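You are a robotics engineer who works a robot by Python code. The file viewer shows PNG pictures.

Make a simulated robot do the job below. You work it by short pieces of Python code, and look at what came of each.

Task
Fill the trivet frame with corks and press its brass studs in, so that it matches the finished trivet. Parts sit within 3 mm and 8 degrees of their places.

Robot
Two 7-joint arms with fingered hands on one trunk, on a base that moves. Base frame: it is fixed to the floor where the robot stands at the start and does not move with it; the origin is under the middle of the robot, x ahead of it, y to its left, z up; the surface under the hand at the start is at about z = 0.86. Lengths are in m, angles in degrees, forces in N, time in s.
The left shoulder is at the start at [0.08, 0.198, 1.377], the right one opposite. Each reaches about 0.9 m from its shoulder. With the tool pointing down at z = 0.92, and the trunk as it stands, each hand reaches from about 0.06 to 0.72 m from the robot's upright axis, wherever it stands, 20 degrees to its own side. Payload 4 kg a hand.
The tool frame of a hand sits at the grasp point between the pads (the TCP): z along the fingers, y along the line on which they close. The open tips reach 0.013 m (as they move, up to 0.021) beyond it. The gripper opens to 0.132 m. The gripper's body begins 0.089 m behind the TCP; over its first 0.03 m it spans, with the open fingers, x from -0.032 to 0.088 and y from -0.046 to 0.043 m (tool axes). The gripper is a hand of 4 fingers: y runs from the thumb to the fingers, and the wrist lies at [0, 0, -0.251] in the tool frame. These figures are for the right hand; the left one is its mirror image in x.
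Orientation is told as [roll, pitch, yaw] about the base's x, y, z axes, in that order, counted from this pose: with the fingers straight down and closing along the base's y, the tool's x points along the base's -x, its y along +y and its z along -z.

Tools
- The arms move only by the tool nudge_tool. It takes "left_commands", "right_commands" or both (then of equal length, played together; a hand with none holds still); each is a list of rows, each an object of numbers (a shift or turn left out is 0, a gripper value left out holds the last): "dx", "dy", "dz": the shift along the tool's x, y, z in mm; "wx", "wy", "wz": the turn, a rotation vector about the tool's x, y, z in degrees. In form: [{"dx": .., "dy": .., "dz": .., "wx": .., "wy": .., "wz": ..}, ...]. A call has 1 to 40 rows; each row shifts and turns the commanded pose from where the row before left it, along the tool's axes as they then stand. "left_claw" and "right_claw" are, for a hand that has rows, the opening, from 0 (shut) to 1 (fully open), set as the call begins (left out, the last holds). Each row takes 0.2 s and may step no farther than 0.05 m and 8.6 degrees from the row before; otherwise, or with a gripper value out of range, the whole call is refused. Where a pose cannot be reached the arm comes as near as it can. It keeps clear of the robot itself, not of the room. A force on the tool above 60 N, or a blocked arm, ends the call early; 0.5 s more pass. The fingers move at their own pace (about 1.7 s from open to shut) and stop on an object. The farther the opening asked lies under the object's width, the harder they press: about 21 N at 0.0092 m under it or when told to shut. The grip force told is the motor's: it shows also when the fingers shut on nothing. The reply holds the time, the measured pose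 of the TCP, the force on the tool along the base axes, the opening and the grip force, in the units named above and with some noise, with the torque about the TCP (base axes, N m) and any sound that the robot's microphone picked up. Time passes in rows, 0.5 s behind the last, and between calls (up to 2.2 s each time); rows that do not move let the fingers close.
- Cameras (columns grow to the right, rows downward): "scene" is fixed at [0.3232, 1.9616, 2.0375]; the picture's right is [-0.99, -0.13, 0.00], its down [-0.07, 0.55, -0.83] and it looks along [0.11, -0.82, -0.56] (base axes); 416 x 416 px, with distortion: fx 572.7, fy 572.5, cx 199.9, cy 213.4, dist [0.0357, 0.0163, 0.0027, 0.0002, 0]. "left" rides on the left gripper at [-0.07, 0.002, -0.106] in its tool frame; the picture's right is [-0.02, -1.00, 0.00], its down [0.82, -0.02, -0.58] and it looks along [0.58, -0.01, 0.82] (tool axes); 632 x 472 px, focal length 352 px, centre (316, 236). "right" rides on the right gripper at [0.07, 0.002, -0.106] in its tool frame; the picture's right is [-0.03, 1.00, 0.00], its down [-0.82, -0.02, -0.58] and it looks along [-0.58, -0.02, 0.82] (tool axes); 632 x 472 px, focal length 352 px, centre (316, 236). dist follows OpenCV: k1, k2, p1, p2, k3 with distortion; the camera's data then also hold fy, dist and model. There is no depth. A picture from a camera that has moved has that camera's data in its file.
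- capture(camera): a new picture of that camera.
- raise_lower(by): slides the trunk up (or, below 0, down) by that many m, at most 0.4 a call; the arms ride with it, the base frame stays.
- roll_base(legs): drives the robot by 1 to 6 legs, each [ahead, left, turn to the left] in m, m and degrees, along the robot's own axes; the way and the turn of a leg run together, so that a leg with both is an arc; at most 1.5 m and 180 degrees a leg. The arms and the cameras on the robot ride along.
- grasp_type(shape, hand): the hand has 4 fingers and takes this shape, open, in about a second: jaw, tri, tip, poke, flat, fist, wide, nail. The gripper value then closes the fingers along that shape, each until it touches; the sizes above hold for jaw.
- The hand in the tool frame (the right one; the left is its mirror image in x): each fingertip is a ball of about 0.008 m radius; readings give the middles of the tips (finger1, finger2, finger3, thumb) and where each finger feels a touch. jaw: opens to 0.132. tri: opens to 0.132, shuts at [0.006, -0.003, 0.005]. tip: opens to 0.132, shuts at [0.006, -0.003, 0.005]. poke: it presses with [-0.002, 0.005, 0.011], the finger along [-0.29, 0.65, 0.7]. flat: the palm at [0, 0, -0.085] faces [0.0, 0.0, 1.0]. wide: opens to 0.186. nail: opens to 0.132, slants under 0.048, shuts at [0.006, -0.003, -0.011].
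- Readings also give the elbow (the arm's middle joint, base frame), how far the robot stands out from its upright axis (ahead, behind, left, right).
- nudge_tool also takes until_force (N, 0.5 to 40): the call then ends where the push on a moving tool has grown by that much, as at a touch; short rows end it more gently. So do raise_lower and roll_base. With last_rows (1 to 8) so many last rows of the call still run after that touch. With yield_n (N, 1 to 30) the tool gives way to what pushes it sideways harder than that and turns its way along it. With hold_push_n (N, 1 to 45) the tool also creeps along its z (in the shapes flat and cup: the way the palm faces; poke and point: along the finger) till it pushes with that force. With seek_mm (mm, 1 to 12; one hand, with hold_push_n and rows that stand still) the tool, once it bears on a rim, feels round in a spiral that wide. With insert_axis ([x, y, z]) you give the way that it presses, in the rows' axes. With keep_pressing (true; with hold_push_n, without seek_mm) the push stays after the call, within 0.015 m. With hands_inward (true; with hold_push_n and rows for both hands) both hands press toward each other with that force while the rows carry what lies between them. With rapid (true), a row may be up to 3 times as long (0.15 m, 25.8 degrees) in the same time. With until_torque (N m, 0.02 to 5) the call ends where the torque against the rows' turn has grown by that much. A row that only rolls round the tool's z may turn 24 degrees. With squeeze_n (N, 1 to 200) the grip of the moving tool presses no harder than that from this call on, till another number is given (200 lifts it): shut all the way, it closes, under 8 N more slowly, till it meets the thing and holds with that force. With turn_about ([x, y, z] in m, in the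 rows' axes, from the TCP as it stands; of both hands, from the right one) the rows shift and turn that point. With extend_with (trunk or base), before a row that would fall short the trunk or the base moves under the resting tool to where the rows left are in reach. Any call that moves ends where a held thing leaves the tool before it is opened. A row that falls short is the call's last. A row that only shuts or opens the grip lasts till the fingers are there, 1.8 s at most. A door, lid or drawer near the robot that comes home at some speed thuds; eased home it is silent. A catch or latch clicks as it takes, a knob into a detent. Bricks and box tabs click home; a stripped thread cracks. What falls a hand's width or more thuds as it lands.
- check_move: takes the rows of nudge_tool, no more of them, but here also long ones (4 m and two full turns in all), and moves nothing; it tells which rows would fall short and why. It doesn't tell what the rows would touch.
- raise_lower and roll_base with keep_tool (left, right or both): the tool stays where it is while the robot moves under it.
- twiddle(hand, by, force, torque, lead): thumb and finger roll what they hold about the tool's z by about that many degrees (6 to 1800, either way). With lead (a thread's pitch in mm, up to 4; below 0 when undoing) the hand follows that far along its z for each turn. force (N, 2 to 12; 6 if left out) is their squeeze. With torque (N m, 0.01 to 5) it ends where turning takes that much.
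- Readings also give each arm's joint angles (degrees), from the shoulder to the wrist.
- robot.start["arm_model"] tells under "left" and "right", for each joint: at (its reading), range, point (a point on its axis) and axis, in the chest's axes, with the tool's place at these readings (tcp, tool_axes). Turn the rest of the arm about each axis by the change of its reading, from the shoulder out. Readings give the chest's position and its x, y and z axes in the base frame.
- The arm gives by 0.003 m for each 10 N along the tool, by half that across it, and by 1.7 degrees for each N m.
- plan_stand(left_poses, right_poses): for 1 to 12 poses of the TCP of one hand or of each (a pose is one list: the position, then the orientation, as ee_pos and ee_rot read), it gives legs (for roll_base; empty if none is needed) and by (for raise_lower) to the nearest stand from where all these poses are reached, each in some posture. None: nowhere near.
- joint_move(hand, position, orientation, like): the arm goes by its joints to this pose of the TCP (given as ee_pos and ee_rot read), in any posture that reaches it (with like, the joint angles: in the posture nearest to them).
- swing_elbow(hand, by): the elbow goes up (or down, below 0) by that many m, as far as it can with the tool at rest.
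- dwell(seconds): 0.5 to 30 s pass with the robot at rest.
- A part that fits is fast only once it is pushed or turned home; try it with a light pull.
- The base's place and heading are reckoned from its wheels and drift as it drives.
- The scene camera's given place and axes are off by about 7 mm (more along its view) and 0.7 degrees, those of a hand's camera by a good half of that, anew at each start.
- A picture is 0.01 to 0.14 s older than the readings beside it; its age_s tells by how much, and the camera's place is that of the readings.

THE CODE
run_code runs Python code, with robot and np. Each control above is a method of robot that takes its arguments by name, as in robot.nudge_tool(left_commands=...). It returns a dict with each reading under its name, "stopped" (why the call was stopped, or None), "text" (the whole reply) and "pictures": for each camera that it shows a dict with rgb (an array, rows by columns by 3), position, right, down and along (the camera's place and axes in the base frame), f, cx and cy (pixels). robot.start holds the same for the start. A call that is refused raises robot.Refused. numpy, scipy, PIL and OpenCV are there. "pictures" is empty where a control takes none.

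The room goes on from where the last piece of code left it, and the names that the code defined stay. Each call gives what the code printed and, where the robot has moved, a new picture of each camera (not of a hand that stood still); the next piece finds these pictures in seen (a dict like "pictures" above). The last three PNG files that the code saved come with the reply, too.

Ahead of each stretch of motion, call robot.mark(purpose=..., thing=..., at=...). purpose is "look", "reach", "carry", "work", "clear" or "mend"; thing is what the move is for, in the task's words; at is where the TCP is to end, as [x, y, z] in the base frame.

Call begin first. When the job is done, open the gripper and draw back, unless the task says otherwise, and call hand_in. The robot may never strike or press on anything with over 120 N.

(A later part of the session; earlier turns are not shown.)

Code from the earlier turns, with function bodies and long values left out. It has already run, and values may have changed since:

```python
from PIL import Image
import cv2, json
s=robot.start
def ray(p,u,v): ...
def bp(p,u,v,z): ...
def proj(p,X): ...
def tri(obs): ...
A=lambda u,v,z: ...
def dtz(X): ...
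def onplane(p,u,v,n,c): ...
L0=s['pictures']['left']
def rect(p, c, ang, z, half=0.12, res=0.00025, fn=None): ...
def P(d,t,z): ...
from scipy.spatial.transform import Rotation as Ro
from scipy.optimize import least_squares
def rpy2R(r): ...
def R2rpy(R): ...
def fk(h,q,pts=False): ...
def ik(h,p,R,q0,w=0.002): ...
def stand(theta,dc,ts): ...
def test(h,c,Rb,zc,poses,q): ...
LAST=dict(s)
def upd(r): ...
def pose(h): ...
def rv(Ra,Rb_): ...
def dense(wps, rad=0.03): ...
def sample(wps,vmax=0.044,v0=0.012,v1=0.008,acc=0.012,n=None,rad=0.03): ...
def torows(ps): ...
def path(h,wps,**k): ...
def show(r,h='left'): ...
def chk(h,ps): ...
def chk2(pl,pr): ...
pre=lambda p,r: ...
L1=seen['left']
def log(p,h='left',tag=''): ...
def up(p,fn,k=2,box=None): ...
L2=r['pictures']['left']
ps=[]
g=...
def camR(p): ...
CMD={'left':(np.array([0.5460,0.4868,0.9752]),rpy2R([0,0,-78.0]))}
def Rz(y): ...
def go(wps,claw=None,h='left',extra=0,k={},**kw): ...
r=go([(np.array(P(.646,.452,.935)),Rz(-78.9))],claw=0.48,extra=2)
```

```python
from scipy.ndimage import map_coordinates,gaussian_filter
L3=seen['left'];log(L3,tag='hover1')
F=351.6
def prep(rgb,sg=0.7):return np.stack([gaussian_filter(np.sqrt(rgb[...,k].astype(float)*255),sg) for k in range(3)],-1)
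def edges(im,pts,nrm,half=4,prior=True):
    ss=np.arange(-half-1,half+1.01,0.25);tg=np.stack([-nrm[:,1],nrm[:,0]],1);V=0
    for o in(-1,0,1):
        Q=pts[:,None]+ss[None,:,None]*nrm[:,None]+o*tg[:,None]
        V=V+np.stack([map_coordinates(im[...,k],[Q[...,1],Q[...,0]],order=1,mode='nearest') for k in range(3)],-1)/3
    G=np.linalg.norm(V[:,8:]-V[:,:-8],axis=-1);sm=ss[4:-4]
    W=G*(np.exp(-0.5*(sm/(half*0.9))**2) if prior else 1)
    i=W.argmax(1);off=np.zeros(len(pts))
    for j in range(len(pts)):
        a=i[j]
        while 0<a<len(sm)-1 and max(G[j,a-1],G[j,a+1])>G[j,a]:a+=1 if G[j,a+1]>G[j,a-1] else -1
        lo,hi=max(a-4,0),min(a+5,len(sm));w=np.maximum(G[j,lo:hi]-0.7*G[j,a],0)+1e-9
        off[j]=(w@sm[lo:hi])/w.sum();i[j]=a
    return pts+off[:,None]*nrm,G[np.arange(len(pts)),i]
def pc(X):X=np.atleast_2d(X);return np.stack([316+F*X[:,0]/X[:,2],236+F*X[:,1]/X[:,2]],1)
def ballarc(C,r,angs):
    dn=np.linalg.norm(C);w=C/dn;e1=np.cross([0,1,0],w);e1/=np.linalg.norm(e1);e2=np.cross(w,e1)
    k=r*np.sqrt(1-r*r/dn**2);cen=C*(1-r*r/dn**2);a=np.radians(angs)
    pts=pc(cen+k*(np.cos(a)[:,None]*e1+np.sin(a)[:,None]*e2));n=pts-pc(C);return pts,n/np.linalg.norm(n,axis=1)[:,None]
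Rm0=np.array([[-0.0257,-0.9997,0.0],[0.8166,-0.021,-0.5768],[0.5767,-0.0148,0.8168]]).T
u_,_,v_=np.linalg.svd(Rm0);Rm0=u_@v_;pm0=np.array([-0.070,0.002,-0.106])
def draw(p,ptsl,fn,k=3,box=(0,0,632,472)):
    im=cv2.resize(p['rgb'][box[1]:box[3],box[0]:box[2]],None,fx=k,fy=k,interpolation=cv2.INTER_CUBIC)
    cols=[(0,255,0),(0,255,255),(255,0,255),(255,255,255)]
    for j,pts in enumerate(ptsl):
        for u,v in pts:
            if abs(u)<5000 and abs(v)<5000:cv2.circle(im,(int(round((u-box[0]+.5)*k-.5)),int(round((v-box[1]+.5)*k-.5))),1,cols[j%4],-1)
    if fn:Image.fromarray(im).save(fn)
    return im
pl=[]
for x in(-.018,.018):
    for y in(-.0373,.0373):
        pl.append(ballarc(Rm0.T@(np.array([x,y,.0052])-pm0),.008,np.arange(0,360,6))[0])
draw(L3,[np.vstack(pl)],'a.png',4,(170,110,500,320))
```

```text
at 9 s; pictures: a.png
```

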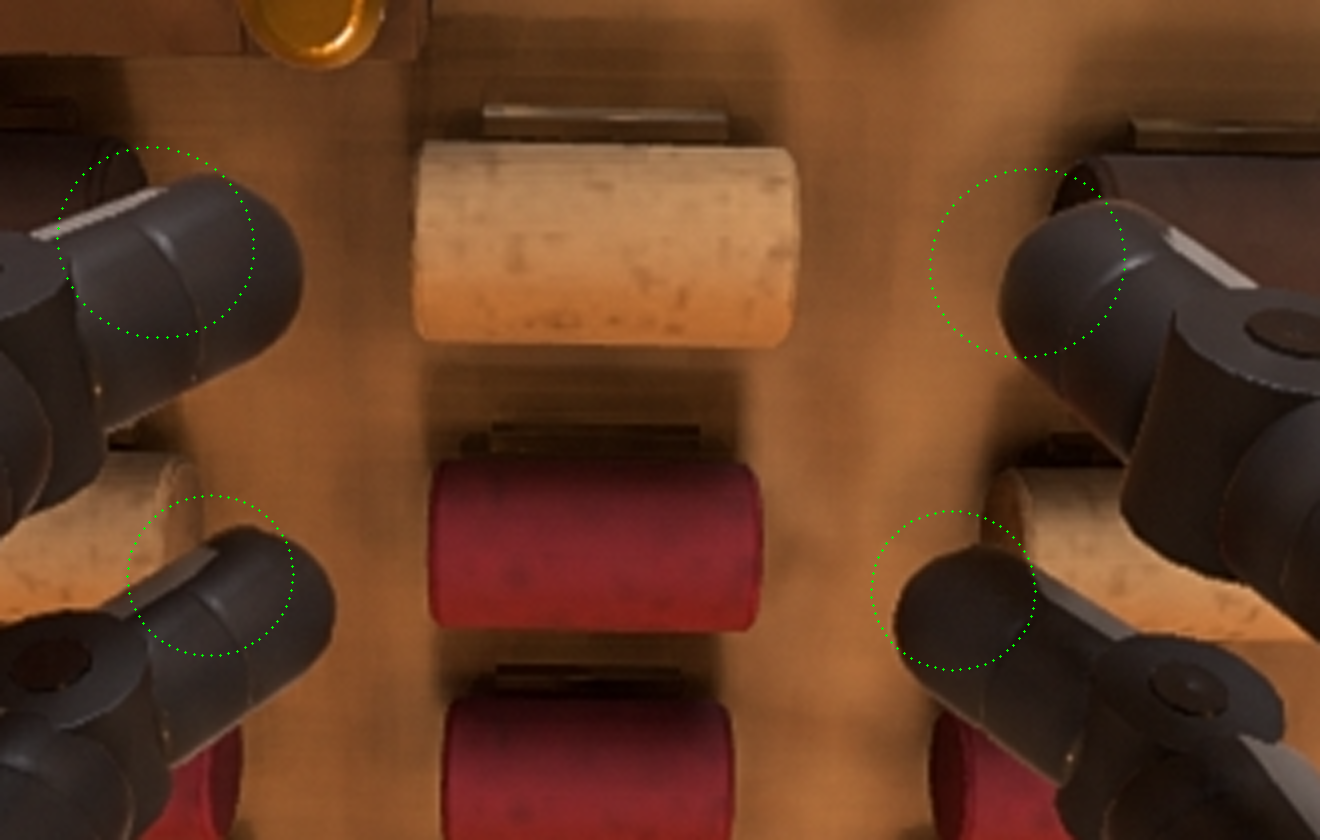

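```python
def mount(x):return pm0+x[:3]/1000,Rm0@Ro.from_rotvec(np.radians(x[3:6])).as_matrix()
tipsets=[(L0,.074,(170,355),(190,350)),(L1,.041,0,0),(L2,.0727,0,0),(L3,.0373,0,0)]
ims={id(t[0]):prep(t[0]['rgb']) for t in tipsets}
def tiparcs(x,hw):
    pm,Rm=mount(x);out=[]
    for xx in(-.018,.018):
        for sg in(1,-1):
            if hw>.06: an=np.arange(-120,11,6.) if sg>0 else np.arange(175,300,6.)
            else: an=np.arange(-100,41,6.) if sg>0 else np.arange(150,290,6.)
            out.append(ballarc(Rm.T@(np.array([xx,sg*hw,.0051])-pm),x[6]/1000,an))
    return np.vstack([o[0] for o in out]),np.vstack([o[1] for o in out])
x=np.array([1.5,5.,-1.5,0,0,0,8.,0,0,0,0])
for it,half in enumerate([9,6,4,3,2,2]):
    E=[]
    for j,(p,hw,_,_) in enumerate(tipsets):
        pts,n=tiparcs(x,hw+x[7+j]/1000);e,g_=edges(ims[id(p)],pts,n,half);E.append((e,n,g_))
    def f(x):
        o=[]
        for j,((p,hw,_,_),(e,n,g_)) in enumerate(zip(tipsets,E)):
            o.append(((tiparcs(x,hw+x[7+j]/1000)[0]-e)*n).sum(1))
        return np.r_[np.concatenate(o),x[3:6]/0.4*1.0,x[7:]/0.25*1.0]
    r_=least_squares(f,x,loss='soft_l1',f_scale=0.5);x=r_.x;print(x,np.median(np.abs(r_.fun)))
XM=x.copy()
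Image.fromarray(np.vstack([draw(p,[tiparcs(x,hw+x[7+j]/1000)[0]],None,2,(0,130,632,320)) for j,(p,hw,_,_) in enumerate(tipsets)])).save('a.png')
```

```text
[-2.3488  2.17   -0.1644 -1.4937 -1.2907 -0.9971  8.2875  0.8428 -0.2781  1.39    2.1947] 3.11223168177669
[-4.7003 -0.7177  3.7324 -2.843  -2.4772 -1.3265  9.0155  0.0515 -0.6424  0.8397  2.2425] 2.394950787619983
[-5.6081 -1.267   5.4608 -3.305  -2.7344 -1.4138  9.6727  0.1279 -0.4133  0.8102  2.3007] 1.802584886081949
[-5.3824 -1.2808  5.8648 -3.1333 -2.7141 -1.4307 10.2007  0.0717 -0.049   0.7621  2.516 ] 1.4553806813828967
[-4.9399 -0.6712  6.0966 -2.9485 -2.4752 -1.3653 10.4485 -0.034  -0.0158  0.6114  2.5089] 1.1206324973950408
[-4.9496 -0.5785  6.7593 -3.0605 -2.4475 -1.414  10.6497 -0.1509  0.0059  0.4311  2.5591] 1.1457654885743394
at 9 s; pictures: a.png
```

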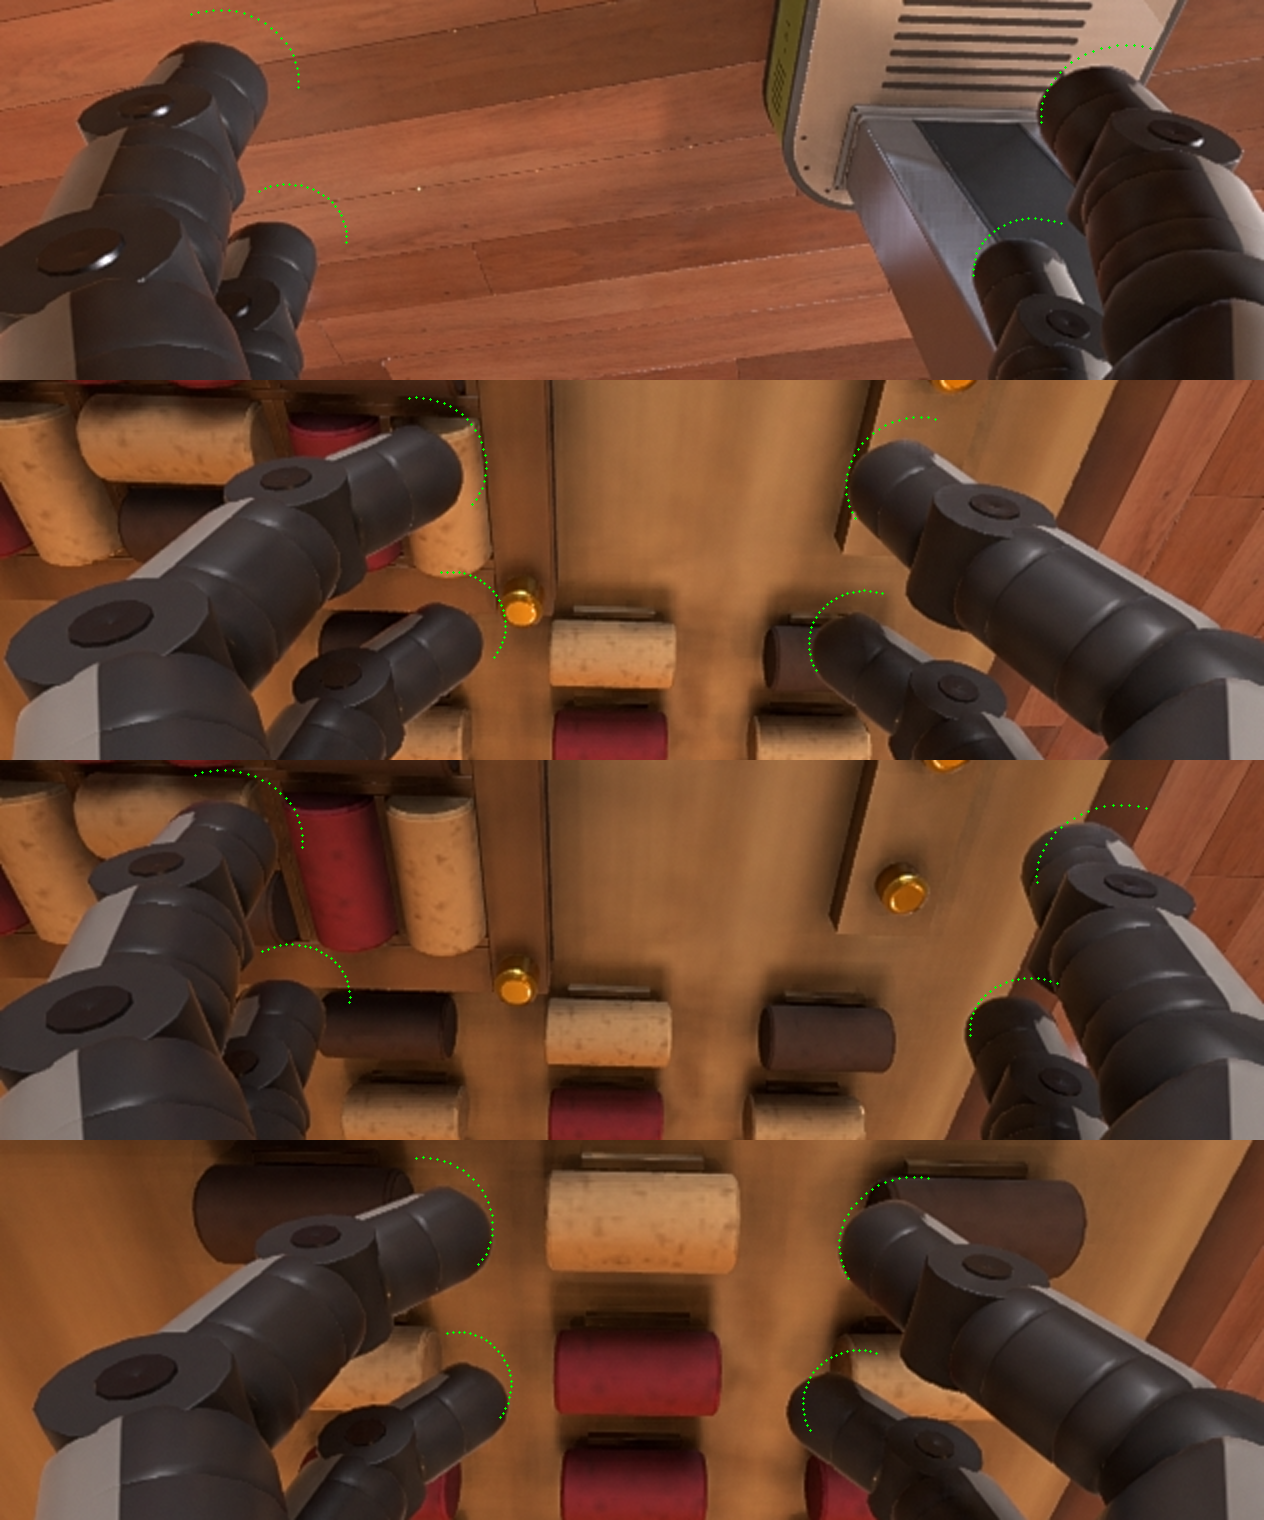

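```python
# extreme points (inner u, top v) of the four tips, read off enlarged pictures
obs=[(.0373,[(170+302/4,110+174/4),(170+1000/4,110+201/4),(170+335/4,110+526/4),(170+895/4,110+545/4)]),
     (.074,[(267/2,130+42/2),(1038/2,130+67/2),(317/2,130+223/2),(973/2,130+237/2)])]
def f(x):
    pm,Rm=mount(x);o=[]
    for j,(hw,ob) in enumerate(obs):
        k=0
        for xx in(-.018,.018):
            for sg in(1,-1):
                a=ballarc(Rm.T@(np.array([xx,sg*(hw+x[6+j]/1000),.0051])-pm),.008,np.arange(0,360,3.))[0]
                o+=[(a[:,0].max() if sg>0 else a[:,0].min())-(ob[k][0]-.4),a[:,1].min()-(ob[k][1]-.4)];k+=1
    return np.r_[o,x[3:6]/.4,x[6:]/.4]
r_=least_squares(f,np.zeros(8));print(r_.x,r_.fun)
x=np.r_[r_.x[:6],8,0,0,0,0]
for it,half in enumerate([3,2,2,2]):
    E=[]
    for j,(p,hw,_,_) in enumerate(tipsets):
        pts,n=tiparcs(x,hw+x[7+j]/1000);e,g_=edges(ims[id(p)],pts,n,half);E.append((e,n,g_))
    def f(x):
        o=[]
        for j,((p,hw,_,_),(e,n,g_)) in enumerate(zip(tipsets,E)):
            o.append(((tiparcs(x,hw+x[7+j]/1000)[0]-e)*n).sum(1))
        return np.r_[np.concatenate(o),x[3:6]/0.4*1.0,x[7:]/0.25*1.0]
    r_=least_squares(f,x,loss='soft_l1',f_scale=0.5);x=r_.x;print(x,np.median(np.abs(r_.fun)))
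XM=x.copy()
Image.fromarray(np.vstack([draw(p,[tiparcs(x,hw+x[7+j]/1000)[0]],None,2,(0,130,632,320)) for j,(p,hw,_,_) in enumerate(tipsets)])).save('a.png')
```

```text
[-1.0856  6.4336  4.6982 -0.1964  0.9981 -0.0632 -0.4165 -0.2592] [-0.4872  0.5783 -4.2868  0.3811 -1.3635  0.69    4.0834 -0.0764  1.0527 -0.2974  0.8466  0.2986 -0.1282 -1.3532  0.8317 -0.3857 -0.4911  2.4952 -0.1579
 -1.0414 -0.648 ]
[-0.2752  4.8099  4.9034  0.1104  0.5147 -0.1229  8.0909 -0.5895 -0.1651 -1.0754 -0.9632] 0.435407360162247
[ 0.0177  4.3041  4.3154  0.3628  0.3666 -0.1419  8.1029 -0.447  -0.1203 -1.2057 -1.1931] 0.35639866635365947
[ 0.2156  4.1047  3.9178  0.5216  0.3033 -0.1431  8.0801 -0.3503 -0.1182 -1.1974 -1.2464] 0.38441735118756176
[ 0.418   3.7832  3.6048  0.6743  0.1943 -0.1455  8.0947 -0.2603 -0.1093 -1.1408 -1.288 ] 0.3867122135562152
at 9 s; pictures: a.png
```

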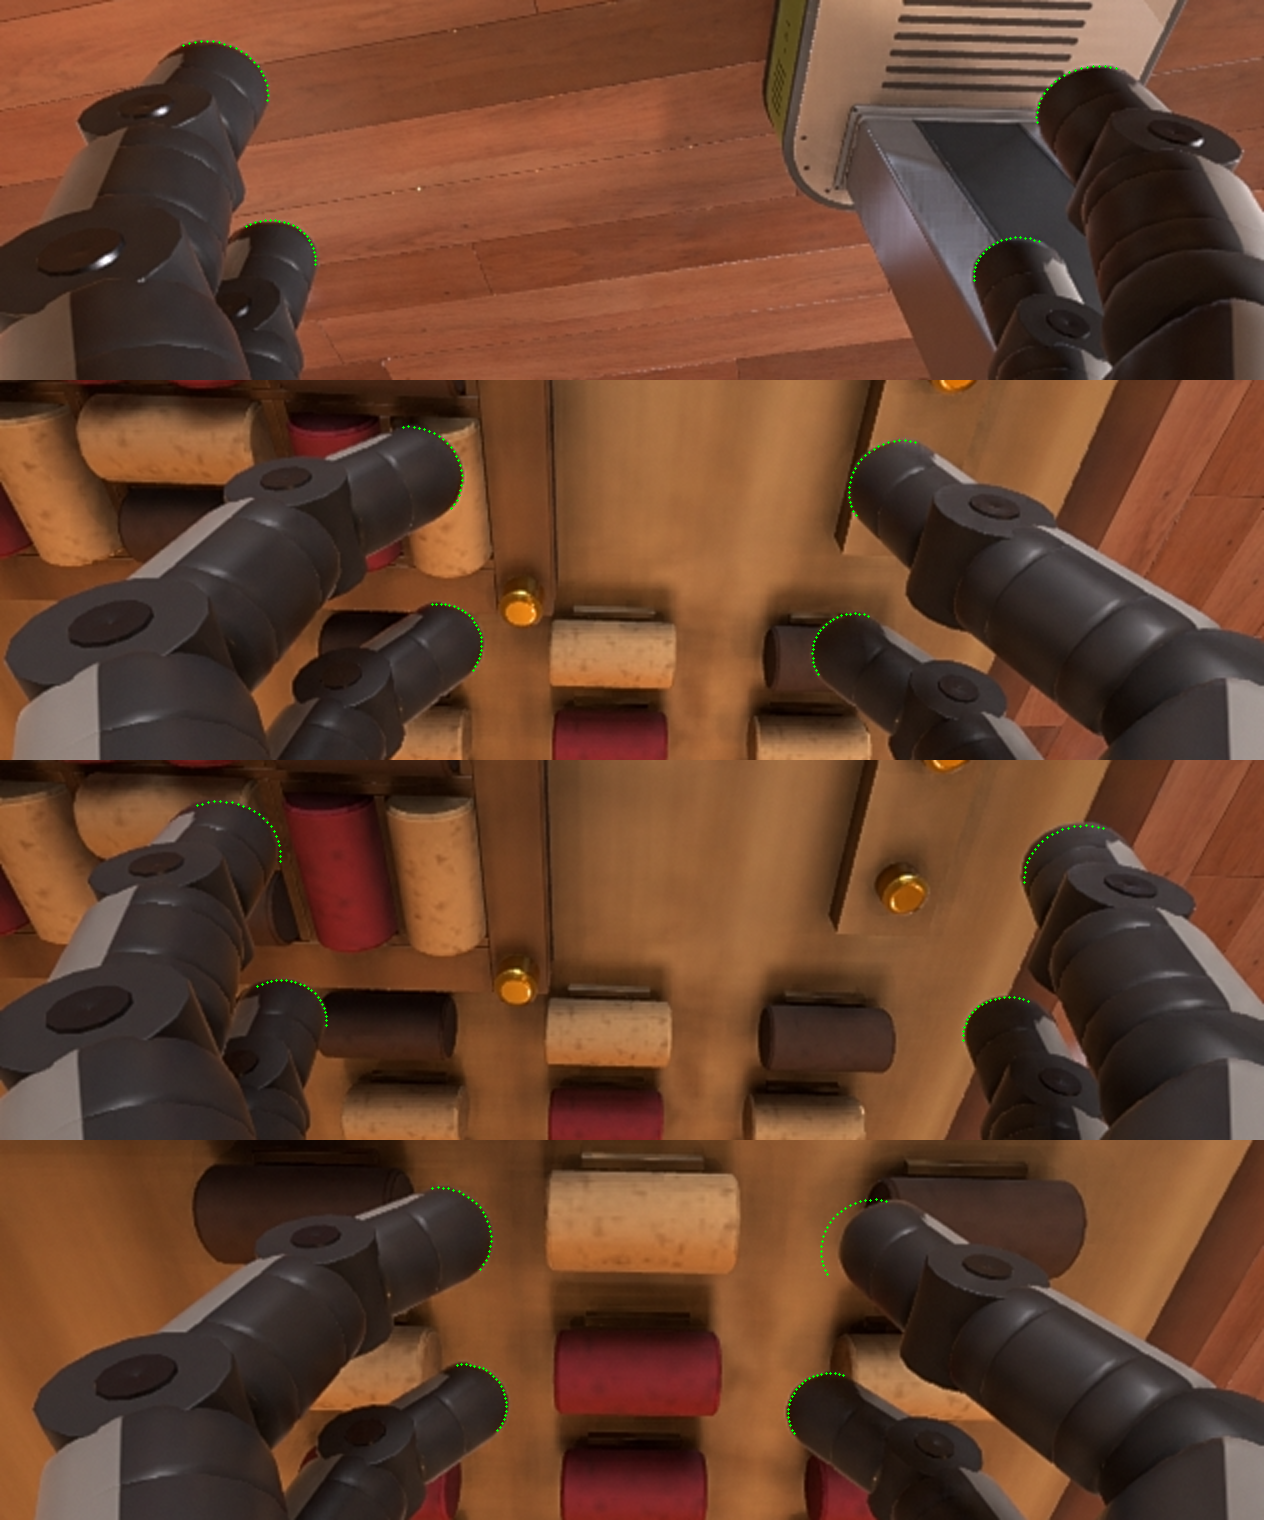

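```python
def tiparcs(x,hws):
    pm,Rm=mount(x);out=[];k=0
    for xx in(-.018,.018):
        for sg in(1,-1):
            hw=hws[k];k+=1
            if hw>.06: an=np.arange(-120,11,6.) if sg>0 else np.arange(175,300,6.)
            else: an=np.arange(-100,41,6.) if sg>0 else np.arange(150,290,6.)
            out.append(ballarc(Rm.T@(np.array([xx,sg*hw,.0051])-pm),x[6]/1000,an))
    return np.vstack([o[0] for o in out]),np.vstack([o[1] for o in out])
x=np.r_[XM[:7],np.zeros(16)];x[7+8:7+12]=-1;x[7+12:]=[-1.2,1.8,-1.2,-1.2]
sig=np.r_[[.1]*8,[2]*8]
for it,half in enumerate([3,2,2,2,2]):
    E=[]
    for j,(p,hw,_,_) in enumerate(tipsets):
        pts,n=tiparcs(x,hw+x[7+4*j:11+4*j]/1000);e,g_=edges(ims[id(p)],pts,n,half);E.append((e,n,g_))
    def f(x):
        o=[]
        for j,((p,hw,_,_),(e,n,g_)) in enumerate(zip(tipsets,E)):
            o.append(((tiparcs(x,hw+x[7+4*j:11+4*j]/1000)[0]-e)*n).sum(1))
        return np.r_[np.concatenate(o),x[3:6]/0.4*1.0,x[7:]/sig]
    r_=least_squares(f,x,loss='soft_l1',f_scale=0.5);x=r_.x
print(x[:7],x[7:].reshape(4,4),np.median(np.abs(r_.fun)))
XM=x[:6].copy()
def cylsil(C,ax,rad,Ln,ne=9,ns=9):
    # outline points of a cylinder in camera coords: two sides and two ends
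    ax=ax/np.linalg.norm(ax);q=-C-(-C@ax)*ax;dq=np.linalg.norm(q);e1=q/dq;e2=np.cross(ax,e1)
    a0=np.arccos(rad/dq);pts=[];nr=[];cen=pc(C)[0]
    for sg in(1,-1):
        o=rad*(np.cos(a0)*e1+sg*np.sin(a0)*e2)
        P_=pc(C+o+np.linspace(-.42,.42,ns)[:,None]*Ln*ax);tg=P_[-1]-P_[0];n=np.array([-tg[1],tg[0]]);n/=np.linalg.norm(n)
        if n@(P_[0]-cen)<0:n=-n
        pts.append(P_);nr.append(np.tile(n,(ns,1)))
    for sg in(1,-1):
        E_=C+sg*Ln/2*ax;vis=(-E_@(sg*ax))>0
        an=np.linspace(-1,1,ne)*0.7*(a0 if not vis else np.pi-a0)+(np.pi if vis else 0)
        cir=lambda an:pc(E_+(rad-.0004)*(np.cos(an)[:,None]*e1+np.sin(an)[:,None]*e2))
        P_=cir(an);tg=cir(an+.01)-P_;n=np.stack([-tg[:,1],tg[:,0]],1);n/=np.linalg.norm(n,axis=1)[:,None]
        n*=np.sign(((P_-cen)*n).sum(1))[:,None];pts.append(P_);nr.append(n)
    return np.vstack(pts),np.vstack(nr)
def truecam(pos,R,x=None):
    pm,Rm=mount(XM if x is None else x);return pos+R@pm,R@Rm
def aspic(p,pos,R):
    o,Rc=truecam(pos,R);return dict(rgb=p['rgb'],position=o,right=Rc[:,0],down=Rc[:,1],along=Rc[:,2],f=F,cx=316,cy=236)
def toolfrom(p):
    Rt=camR(p)@Rm0.T;return np.array(p['position'])-Rt@pm0,Rt
print(toolfrom(L3)[0],R2rpy(toolfrom(L3)[1]),toolfrom(L2)[0],R2rpy(toolfrom(L2)[1]))
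A2=aspic(L2,np.array([.5452,.4868,.9755]),Rz(-78));A3=aspic(L3,np.array([.5333,.5818,.936]),Rz(-78.95))
for (u2,v2),(u3,v3) in[((304.5,266),(321.5,170.5)),((303,309),(319,246)),((301.5,345),(317,303)),((258,243),(246,108))]:
    X,e=tri([(A2,u2,v2),(A3,u3,v3)]);print(dtz(X),e)
```

```text
[ 0.9439  3.303   2.8115  1.0647  0.0119 -0.1691  8.1356] [[ 0.0557  0.046  -0.0783 -0.1953]
 [-0.0014 -0.5304 -0.0238  0.0445]
 [-0.6333 -1.6333 -0.9071 -0.9396]
 [-1.2023  2.2245 -1.2934 -1.4045]] 0.32728643001403696
[0.5347 0.582  0.9372] [  0.1265   0.1647 -79.045 ] [0.5459 0.4883 0.9773] [  0.056    0.0776 -78.0194]
[0.6469 0.4581 0.8708] [array([0.5, 0.1]), array([-0.7, -0.1])]
[0.6479 0.5097 0.8654] [array([0.7, 0.1]), array([-1. , -0.2])]
[0.6491 0.5606 0.8625] [array([1. , 0.3]), array([-1.3, -0.3])]
[0.6772 0.4215 0.8932] [array([-0.7,  0.1]), array([ 1.1, -0.1])]
at 9 s; pictures: none, as the robot has not moved
```

```python
XTIP=x.copy();ETIP=E
def ftip(xm,xt):
    x=np.r_[xm,xt];o=[]
    for j,((p,hw,_,_),(e,n,g_)) in enumerate(zip(tipsets,ETIP)):
        o.append(((tiparcs(x,hw+x[7+4*j:11+4*j]/1000)[0]-e)*n).sum(1))
    return np.r_[np.concatenate(o)*0.35,x[7:]/sig]
ax0=lambda y:np.array([np.cos(np.radians(y)),np.sin(np.radians(y)),0])
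cen2={(1,0):(304.5,266),(1,1):(303,309),(1,2):(301.5,345),(1,3):(301,376),(1,4):(300.5,402),(0,0):(413,268.5),(0,1):(402,311),(0,2):(392.5,347),(0,3):(385,377.5),(0,4):(378,404),(2,1):(203,307),(2,2):(211,343),(2,3):(217,374),(2,4):(222,401)}
cen3={(1,0):(321.5,170.5),(1,1):(319,246),(1,2):(317,303),(1,3):(315.5,349),(1,4):(314.5,385),(0,3):(428,349),(0,4):(416,386),(2,4):(211,383)}
keys=list(cen2)
views=[(L2,np.array([.5453,.4872,.976]),Rz(-78),cen2),(L3,np.array([.5336,.5818,.9365]),Rz(-78.95),cen3)]
def unpack(y):return y[:6],y[6:9]/1000,y[9],y[10:22].reshape(2,6),y[22:22+2*len(keys)].reshape(-1,2)/1000,y[22+2*len(keys):]
def sils(y):
    xm,(rad,Ln,zc),yaw,dv,xy,xt=unpack(y);out=[]
    for j,(p,pos,R,cn) in enumerate(views):
        o,Rc=truecam(pos+dv[j,:3]/1000,Ro.from_rotvec(np.radians(dv[j,3:])).as_matrix()@R,xm)
        out.append([cylsil(Rc.T@(np.r_[xy[keys.index(k)],zc]-o),Rc.T@ax0(yaw),rad,Ln) for k in cn])
    return out
y=np.r_[XM,11.8,45,872,11.3,np.zeros(12),np.concatenate([bp(A2,*cen2[k],.872)[:2]*1000 for k in keys]),XTIP[6:]]
def pri(y):
    xm,_,_,dv,_,xt=unpack(y);return np.r_[ftip(xm,xt),xm[3:]/.4,xm[:3]/4,(dv/np.array([.6,.6,.6,.08,.08,.08])).ravel()]
def f0(y):
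    xm,(rad,Ln,zc),yaw,dv,xy,xt=unpack(y);o_=[]
    for j,(p,pos,R,cn) in enumerate(views):
        o,Rc=truecam(pos+dv[j,:3]/1000,Ro.from_rotvec(np.radians(dv[j,3:])).as_matrix()@R,xm)
        o_+=[pc(Rc.T@(np.r_[xy[keys.index(k)],zc]-o))[0]-cn[k] for k in cn]
    return np.r_[np.concatenate(o_),pri(y),y[6]-11.8,y[7]-45,y[9]-11.3]
y=least_squares(f0,y).x;print(y[:22])
for half in(3,2,1.5):
    E=[[edges(ims[id(v[0])],pts,n,half)+(n,) for pts,n in S_] for v,S_ in zip(views,sils(y))]
    def f(y):
        return np.r_[np.concatenate([((pts-e)*n).sum(1)*np.minimum(g_/15,1) for Ev,S_ in zip(E,sils(y)) for (e,g_,n),(pts,_) in zip(Ev,S_)])*.6,pri(y)]
    r_=least_squares(f,y,loss='soft_l1',f_scale=0.5,max_nfev=15);y=r_.x;print(y[:22],np.median(abs(r_.fun)))
print(np.sqrt(np.diag(np.linalg.inv(r_.jac.T@r_.jac)))[:10])
xm,(rad,Ln,zc),yaw,dv,xy,xt=unpack(y)
for k,q in zip(keys,xy):print(k,dtz(np.r_[q,zc]))
Image.fromarray(np.vstack([draw(v[0],[np.vstack([a[0] for a in S_])],None,3,b) for v,S_,b in zip(views,sils(y),[(150,235,480,440),(150,130,480,420)])])).save('a.png')
```

```text
[ -0.1755   3.0156   3.7133   0.4851  -0.0741  -0.1903  11.8     45.     875.3926  11.3     -0.3355   0.0313   0.177    0.008    0.0151   0.0216   0.3355
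  -0.0313  -0.177   -0.0029  -0.0103  -0.0118]
[ -0.322    3.2637   3.8262   0.395    0.009   -0.1703  12.178   44.0943 877.5489  11.2776  -0.1521   0.1096   0.5723  -0.0007   0.0196   0.0301   0.1521
  -0.1096  -0.5723   0.0122  -0.0065  -0.0237] 0.16760593137725588
[ -0.3917   3.1893   3.8811   0.3583  -0.0192  -0.1758  12.2704  44.2058 877.0274  11.3966  -0.1503   0.1015   0.4515   0.0025   0.0295   0.0467   0.1503
  -0.1015  -0.4515   0.0104  -0.0161  -0.036 ] 0.1662085491745994
[ -0.3688   3.2058   3.8627   0.3706  -0.0129  -0.1745  12.2385  44.1944 877.1458  11.4426  -0.1507   0.1025   0.4683   0.003    0.0283   0.044    0.1507
  -0.1025  -0.4683   0.0094  -0.0147  -0.0342] 0.16151432188479314
[0.5331 0.662  0.5655 0.2825 0.2417 0.0915 0.1593 0.5226 2.4406 0.5192]
(1, 0) [0.6474 0.456  0.8771]
(1, 1) [0.6485 0.502  0.8771]
(1, 2) [0.6493 0.5481 0.8771]
(1, 3) [0.6501 0.5923 0.8771]
(1, 4) [0.6508 0.6381 0.8771]
(0, 0) [0.5671 0.4572 0.8771]
(0, 1) [0.5681 0.5032 0.8771]
(0, 2) [0.5692 0.5483 0.8771]
(0, 3) [0.5702 0.5934 0.8771]
(0, 4) [0.5711 0.639  0.8771]
(2, 1) [0.7287 0.501  0.8771]
(2, 2) [0.7296 0.5463 0.8771]
(2, 3) [0.7299 0.5903 0.8771]
(2, 4) [0.7304 0.6371 0.8771]
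at 9 s; pictures: a.png
```

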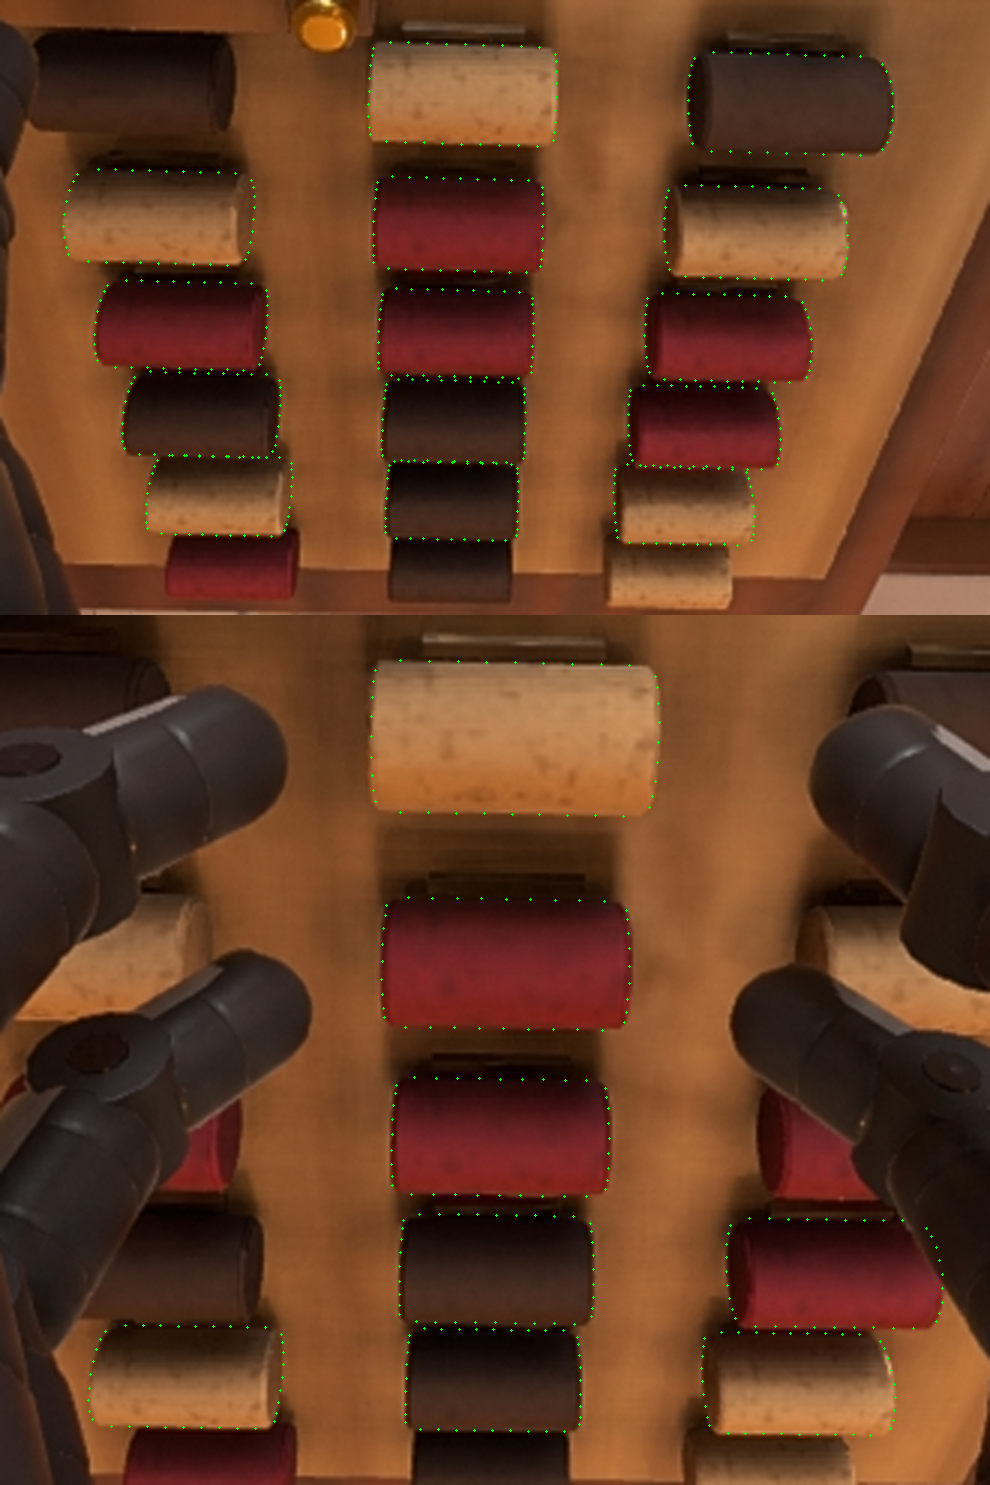

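```python
XM=y[:6].copy()
CK={k:np.r_[q,0.8778] for k,q in zip(keys,xy)}
ks=np.array([[1,*k] for k in keys]);co=np.linalg.lstsq(ks,xy,rcond=None)[0];print(co,np.abs(ks@co-xy).max())
GRID=lambda k:np.r_[np.array([1,*k])@co,0.8778]
PP=np.array([-.018,-.0015,.0051])
def RL(psi,b=20):return Rz(psi)@Ro.from_rotvec([0,np.radians(b),0]).as_matrix()
def at(X,R,pp=None):return (np.array(X,float)-R@(PP if pp is None else pp),R)
Z=np.array([0,0,1.])
PS=-78.6
tg=at(CK[(1,0)]+Z*.024,RL(PS))
robot.mark(purpose='reach',thing='tan cork',at=tg[0].tolist())
r=go([tg],extra=1)
print(r['left_fingertips'],r['left_joint angles'])
```

```text
[[ 0.456   0.5688]
 [ 0.0784  0.0161]
 [-0.0089  0.0445]] 0.0011638202417112442
t 10.2 stop None left [0.5328, 0.601, 0.9141] [0.0, 20.0, -78.4] F [-0.7, 0.7, 0.0] w 0.0623 g 0.0
  rows 6 err mm [-0.1  1.4  1.4]
[[-0.0183, 0.0392, 0.0062], [0.0179, 0.0395, 0.0055], [0.0177, -0.0395, 0.0065], [-0.0179, -0.0393, 0.0057]] [55.4, -19.7, 48.2, 79.1, 23.7, -121.3, 11.5]
at 10 s; pictures: scene, left
```

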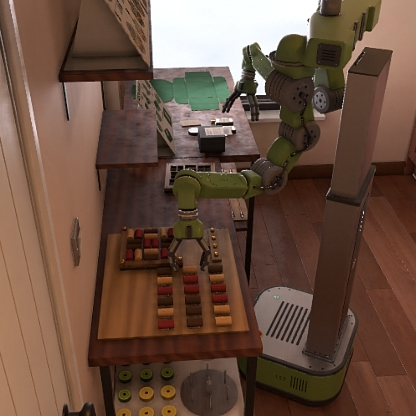

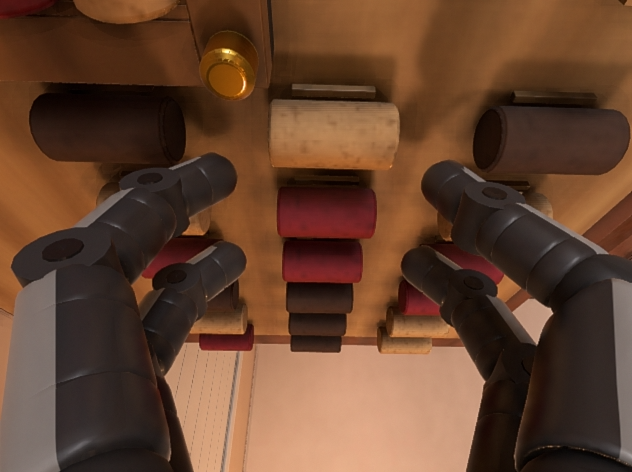

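```python
PP=np.array([-.018,0,.0053]);RAD=.0121;LEN=.044
L4=seen['left'];log(L4,tag='hover2')
def fitcork(p,Ct,axt,halves=(7,4,2,1.5),fixlen=True,im=None,ends=True):
    # in tool coords
    pm,Rm=mount(XM);im=prep(p['rgb']) if im is None else im
    axt=np.array(axt,float)/np.linalg.norm(axt);e1=np.cross(axt,[0,0,1]);e1/=np.linalg.norm(e1);e2=np.cross(axt,e1)
    def mod(y):
        a=axt+np.radians(y[3])*e1+np.radians(y[4])*e2;return Ct+y[:3]/1000,a/np.linalg.norm(a)
    def sil(y):
        C,a=mod(y);return cylsil(Rm.T@(C-pm),Rm.T@a,RAD,LEN,15,15)
    y=np.zeros(5)
    for h in halves:
        pts,n=sil(y);e,g_=edges(im,pts,n,h)
        r_=least_squares(lambda y:np.r_[((sil(y)[0]-e)*n).sum(1)*np.minimum(g_/12,1),y[:3]/5,y[3:]/2],y,loss='soft_l1',f_scale=.4);y=r_.x
    C,a=mod(y);return C,a,sil(y)[0],np.median(abs(r_.fun))
pos,R=CMD['left']
pl=[]
for k in[(1,0),(1,1),(0,0),(2,0)]:
    C,a,pts,e=fitcork(L4,R.T@(GRID(k)-pos),R.T@ax0(11.4));pl.append(pts)
    aw=R@a;print(k,(pos+R@C-GRID(k))*1000,np.degrees(np.arctan2(aw[1],aw[0])),np.degrees(aw[2]),e)
pl.append(tiparcs(np.r_[XM,8.1],[.0393]*4)[0])
draw(L4,[np.vstack(pl)],'a.png',2,(0,0,632,320))
print(toolfrom(L4)[0]-pos)
```

```text
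(1, 0) [-0.0361 -1.0597  0.7316] 10.113772171256434 1.503985642821872 0.2114570515860216
(1, 1) [ 0.6315 -2.3286  1.7247] 10.885298172046449 0.7454163070595271 0.24310492409329074
(0, 0) [-0.5948 -0.5023  0.1109] 10.943179655846883 0.4551919407873034 0.11331397876711546
(2, 0) [ 0.4612 -1.0791  0.6724] 12.184999925887455 -0.8660836623916857 0.18967355929319085
[0.0005 0.0013 0.0013]
at 10 s; pictures: a.png
```

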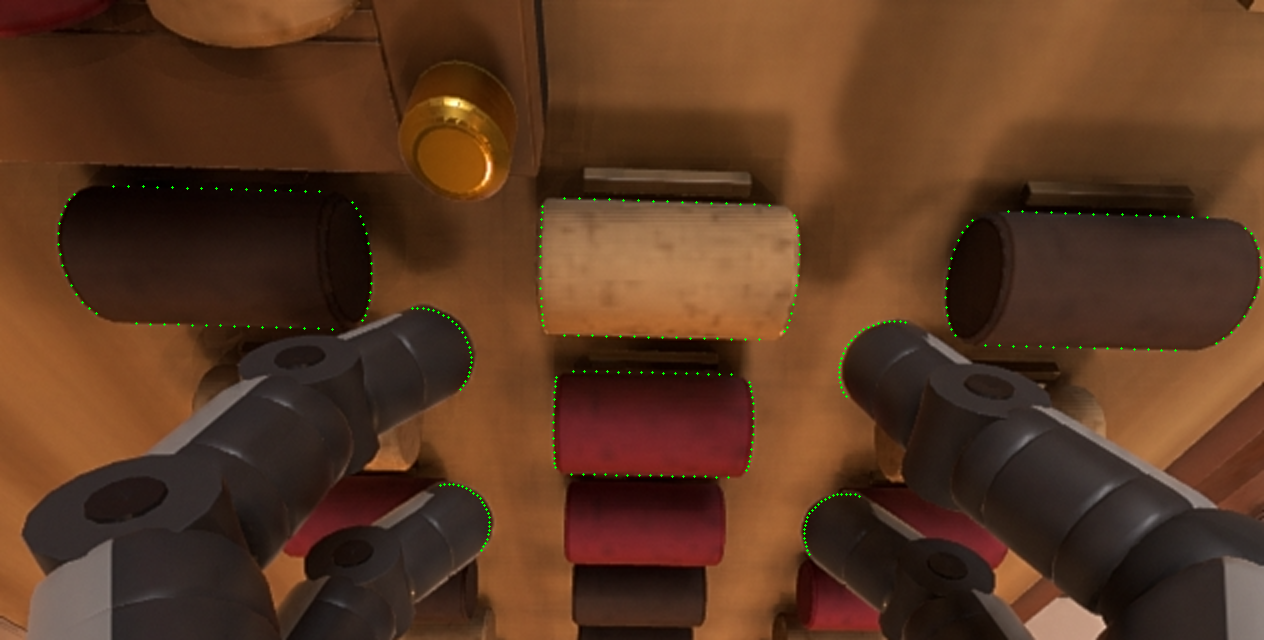

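```python
X=GRID((1,0))+np.array([0,-.0008,.0004])
tg=at(X+Z*.0065,RL(PS))
robot.mark(purpose='reach',thing='tan cork',at=tg[0].tolist())
r=go([tg])
def grip(w,n=3,h='left',**kw):
    r=upd(robot.nudge_tool(**{h+'_commands':[dict(dx=0.)]*n,h+'_claw':w/0.132},**kw));show(r,h);print('  tips',r[h+'_fingertips']);return r
r=grip(.039,2)
print(r['text'])
```

```text
t 11.1 stop None left [0.5308, 0.5985, 0.8966] [0.1, 19.9, -78.5] F [0.7, -0.4, 0.5] w 0.0623 g 0.0
  rows 2 err mm [-0.6 -0.4  0.8]
t 12.8 stop None left [0.5306, 0.5986, 0.8963] [0.1, 19.9, -78.5] F [0.0, -0.9, 1.1] w 0.0409 g 3.4
  tips [[-0.0177, 0.0278, 0.0046], [0.0183, 0.0219, 0.0033], [0.0176, -0.0227, 0.0042], [-0.0178, -0.0302, 0.0057]]
time: 12.8
left_ee_pos: [0.5306, 0.5986, 0.8963]
left_ee_rot: [0.1, 19.9, -78.5]
left_ft_force: [0.0, -0.9, 1.1]
left_mean force: [0.13, -0.15, 0.06]
left_moment: [0.01, 0.03, -0.02]
left_width: 0.0409
left_gripper_force: 3.4
left_shape: tip
left_fingertips: [[-0.0177, 0.0278, 0.0046], [0.0183, 0.0219, 0.0033], [0.0176, -0.0227, 0.0042], [-0.0178, -0.0302, 0.0057]]
left_touch: [[-0.0182, 0.0216, 0.0047], [0.0219, 0.0211, 0.0133], -, [-0.0177, -0.0227, 0.005]]
left_joint angles: [55.4, -19.6, 46.0, 78.6, 21.7, -117.5, 10.2]
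left_elbow: [0.3053, 0.3278, 1.0854]
right_ee_pos: [0.4425, -0.3133, 1.0176]
right_ee_rot: [0.0, -18.2, 61.7]
right_ft_force: [0.1, 0.2, -1.2]
right_mean force: [0.09, 0.04, -0.32]
right_moment: [0.0, 0.01, 0.03]
right_width: 0.132
right_gripper_force: 0.1
right_shape: jaw
right_fingertips: [[0.0177, 0.0739, 0.0047], [-0.0175, 0.0743, 0.0041], [-0.0182, -0.0731, 0.0045], [0.0184, -0.0739, 0.0048]]
right_joint angles: [31.9, -22.6, 85.4, 48.2, 129.9, 158.4, -82.7]
right_elbow: [0.2111, -0.1531, 1.1835]
left joints allow a turn about the tool's z of: [180.0, -160.0]
trunk travel left (down, up): [-0.79, 0.05]
robot x, y, heading: [0.1312, 0.1342, -17.8]
stands out: [0.522, 0.275, 0.609, 0.463]
chest position: [0.1311, 0.1341, 1.3812]
chest axes: [[0.9525, -0.3046, -0.0013], [0.3046, 0.9525, -0.0002], [0.0013, -0.0002, 1.0]]
at 13 s; pictures: scene, left
```

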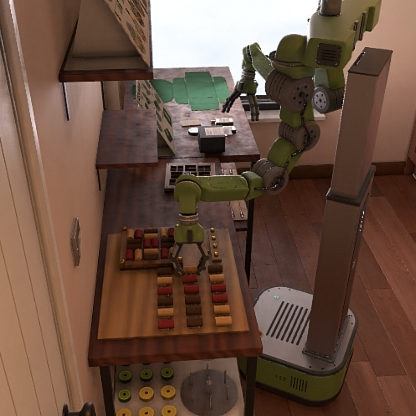

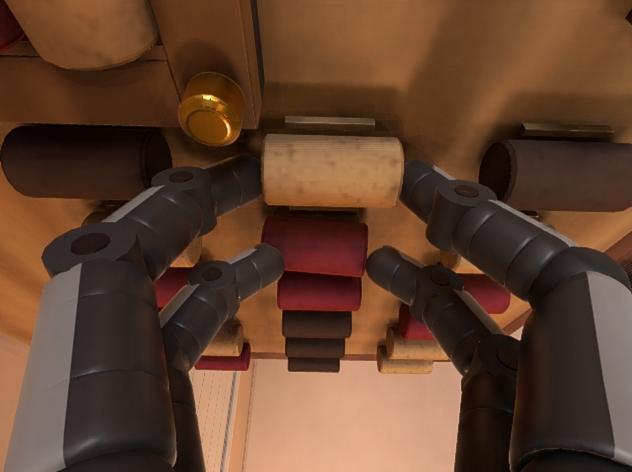

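```python
L5=seen['left'];log(L5,tag='grip1')
pos,R=CMD['left'];pl=[]
for k in[(1,0),(1,1),(0,0),(2,0)]:
    C,a,pts,e=fitcork(L5,R.T@(GRID(k)-pos),R.T@ax0(11.4));pl.append(pts)
    aw=R@a;print(k,C*1000,(pos+R@C-GRID(k))*1000,np.degrees(np.arctan2(aw[1],aw[0])),np.degrees(aw[2]),e)
pm,Rm=mount(XM)
for t_ in LAST['left_fingertips']:pl.append(ballarc(Rm.T@(np.array(t_)-pm),.008,np.arange(0,360,10.))[0])
draw(L5,[np.vstack(pl[:4]),np.vstack(pl[4:])],'a.png',4,(170,90,480,330))
```

```text
(1, 0) [-19.4025  -1.0483  10.4403] [-1.1146 -0.5757  1.59  ] 10.410115554844381 1.1142780194695423 0.21018859110575983
(1, 1) [23.2284  3.5613 24.5175] [ 3.4623 -0.1639  2.9424] 10.957671924686741 -4.096454221460097 0.2753687686302386
(0, 0) [-19.3328 -80.5292  11.5427] [-0.7054  0.2485  0.578 ] 11.400449139292089 0.040271442609663206 0.12846857489518645
(2, 0) [-20.7551  79.5126   9.1793] [-0.2162 -2.4214  2.3123] 16.633639340948758 -5.185399155542307 0.3379484797621056
at 13 s; pictures: a.png
```

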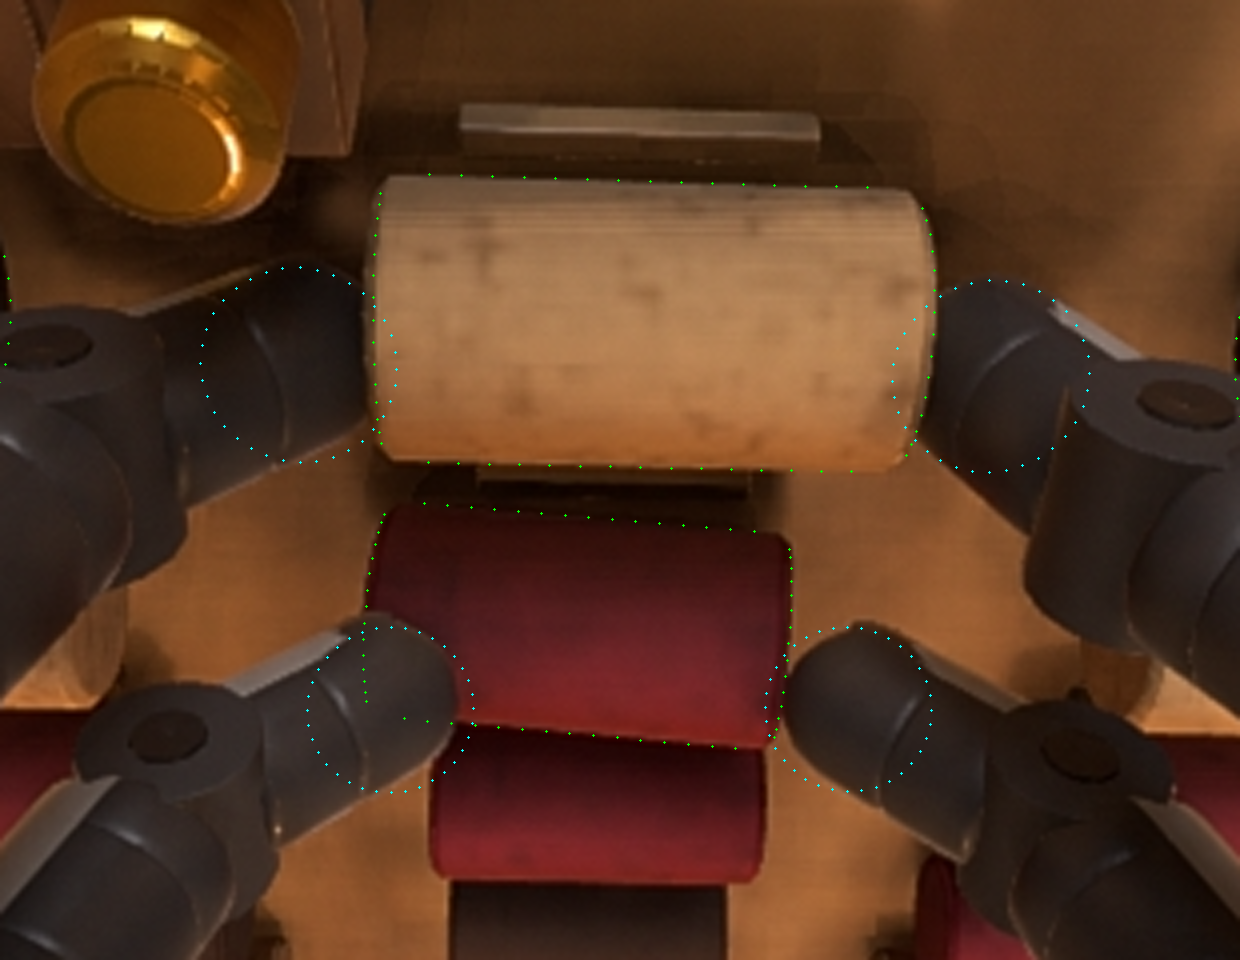

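```python
FR=dict(c=np.array([.612,0.0,.885]),yaw=6.8)
PITCH=.0543;HALF=.0135
def FX(x,y,z=0):
    return FR['c']+x*ax0(FR['yaw'])+y*ax0(FR['yaw']+90)+z*Z
def pocket(r,c_,i):
    # i=+1: far (A) or left (B)
    x=(r-1)*PITCH;y=(c_-1)*PITCH
    return (x+i*HALF,y,'A') if (r+c_)%2==0 else (x,y+i*HALF,'B')
def okmove(wps,k={}):
    t=robot.check_move(left_commands=torows(sample([CMD['left']]+list(wps),**k)))['text']
    if 'fall short' in t:print(t);return False
    return True
px,py,ty=pocket(1,2,-1)
Rp=RL(FR['yaw']-90)
pos,R=CMD['left']
wps=[(pos+Z*.06,R),at(P(.62,.2,.95),RL(-80)),at(FX(px,py,.058),Rp),at(FX(px,py,.036),Rp)]
if okmove(wps):
    robot.mark(purpose='carry',thing='tan cork',at=at(FX(px,py,.006),Rp)[0].tolist())
    r=go(wps,extra=1);print(r['left_fingertips'],r.get('left_touch'),r['left_joint angles'])
```

```text
t 17.9 stop None left [0.6048, 0.0546, 0.9322] [0.0, 19.9, -83.1] F [0.0, -0.1, 0.1] w 0.0398 g 0.2
  rows 18 err mm [-0.6 -0.9  0.1]
[[-0.0181, 0.0297, 0.0057], [0.0182, 0.026, 0.0056], [0.0186, -0.026, 0.0047], [-0.0176, -0.0287, 0.0059]] [[-0.0192, 0.0235, 0.0058], None, None, [-0.0176, -0.0222, 0.0051]] [-25.4, 0.9, 63.9, 30.5, 42.5, -142.6, 103.0]
at 18 s; pictures: scene, left
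```

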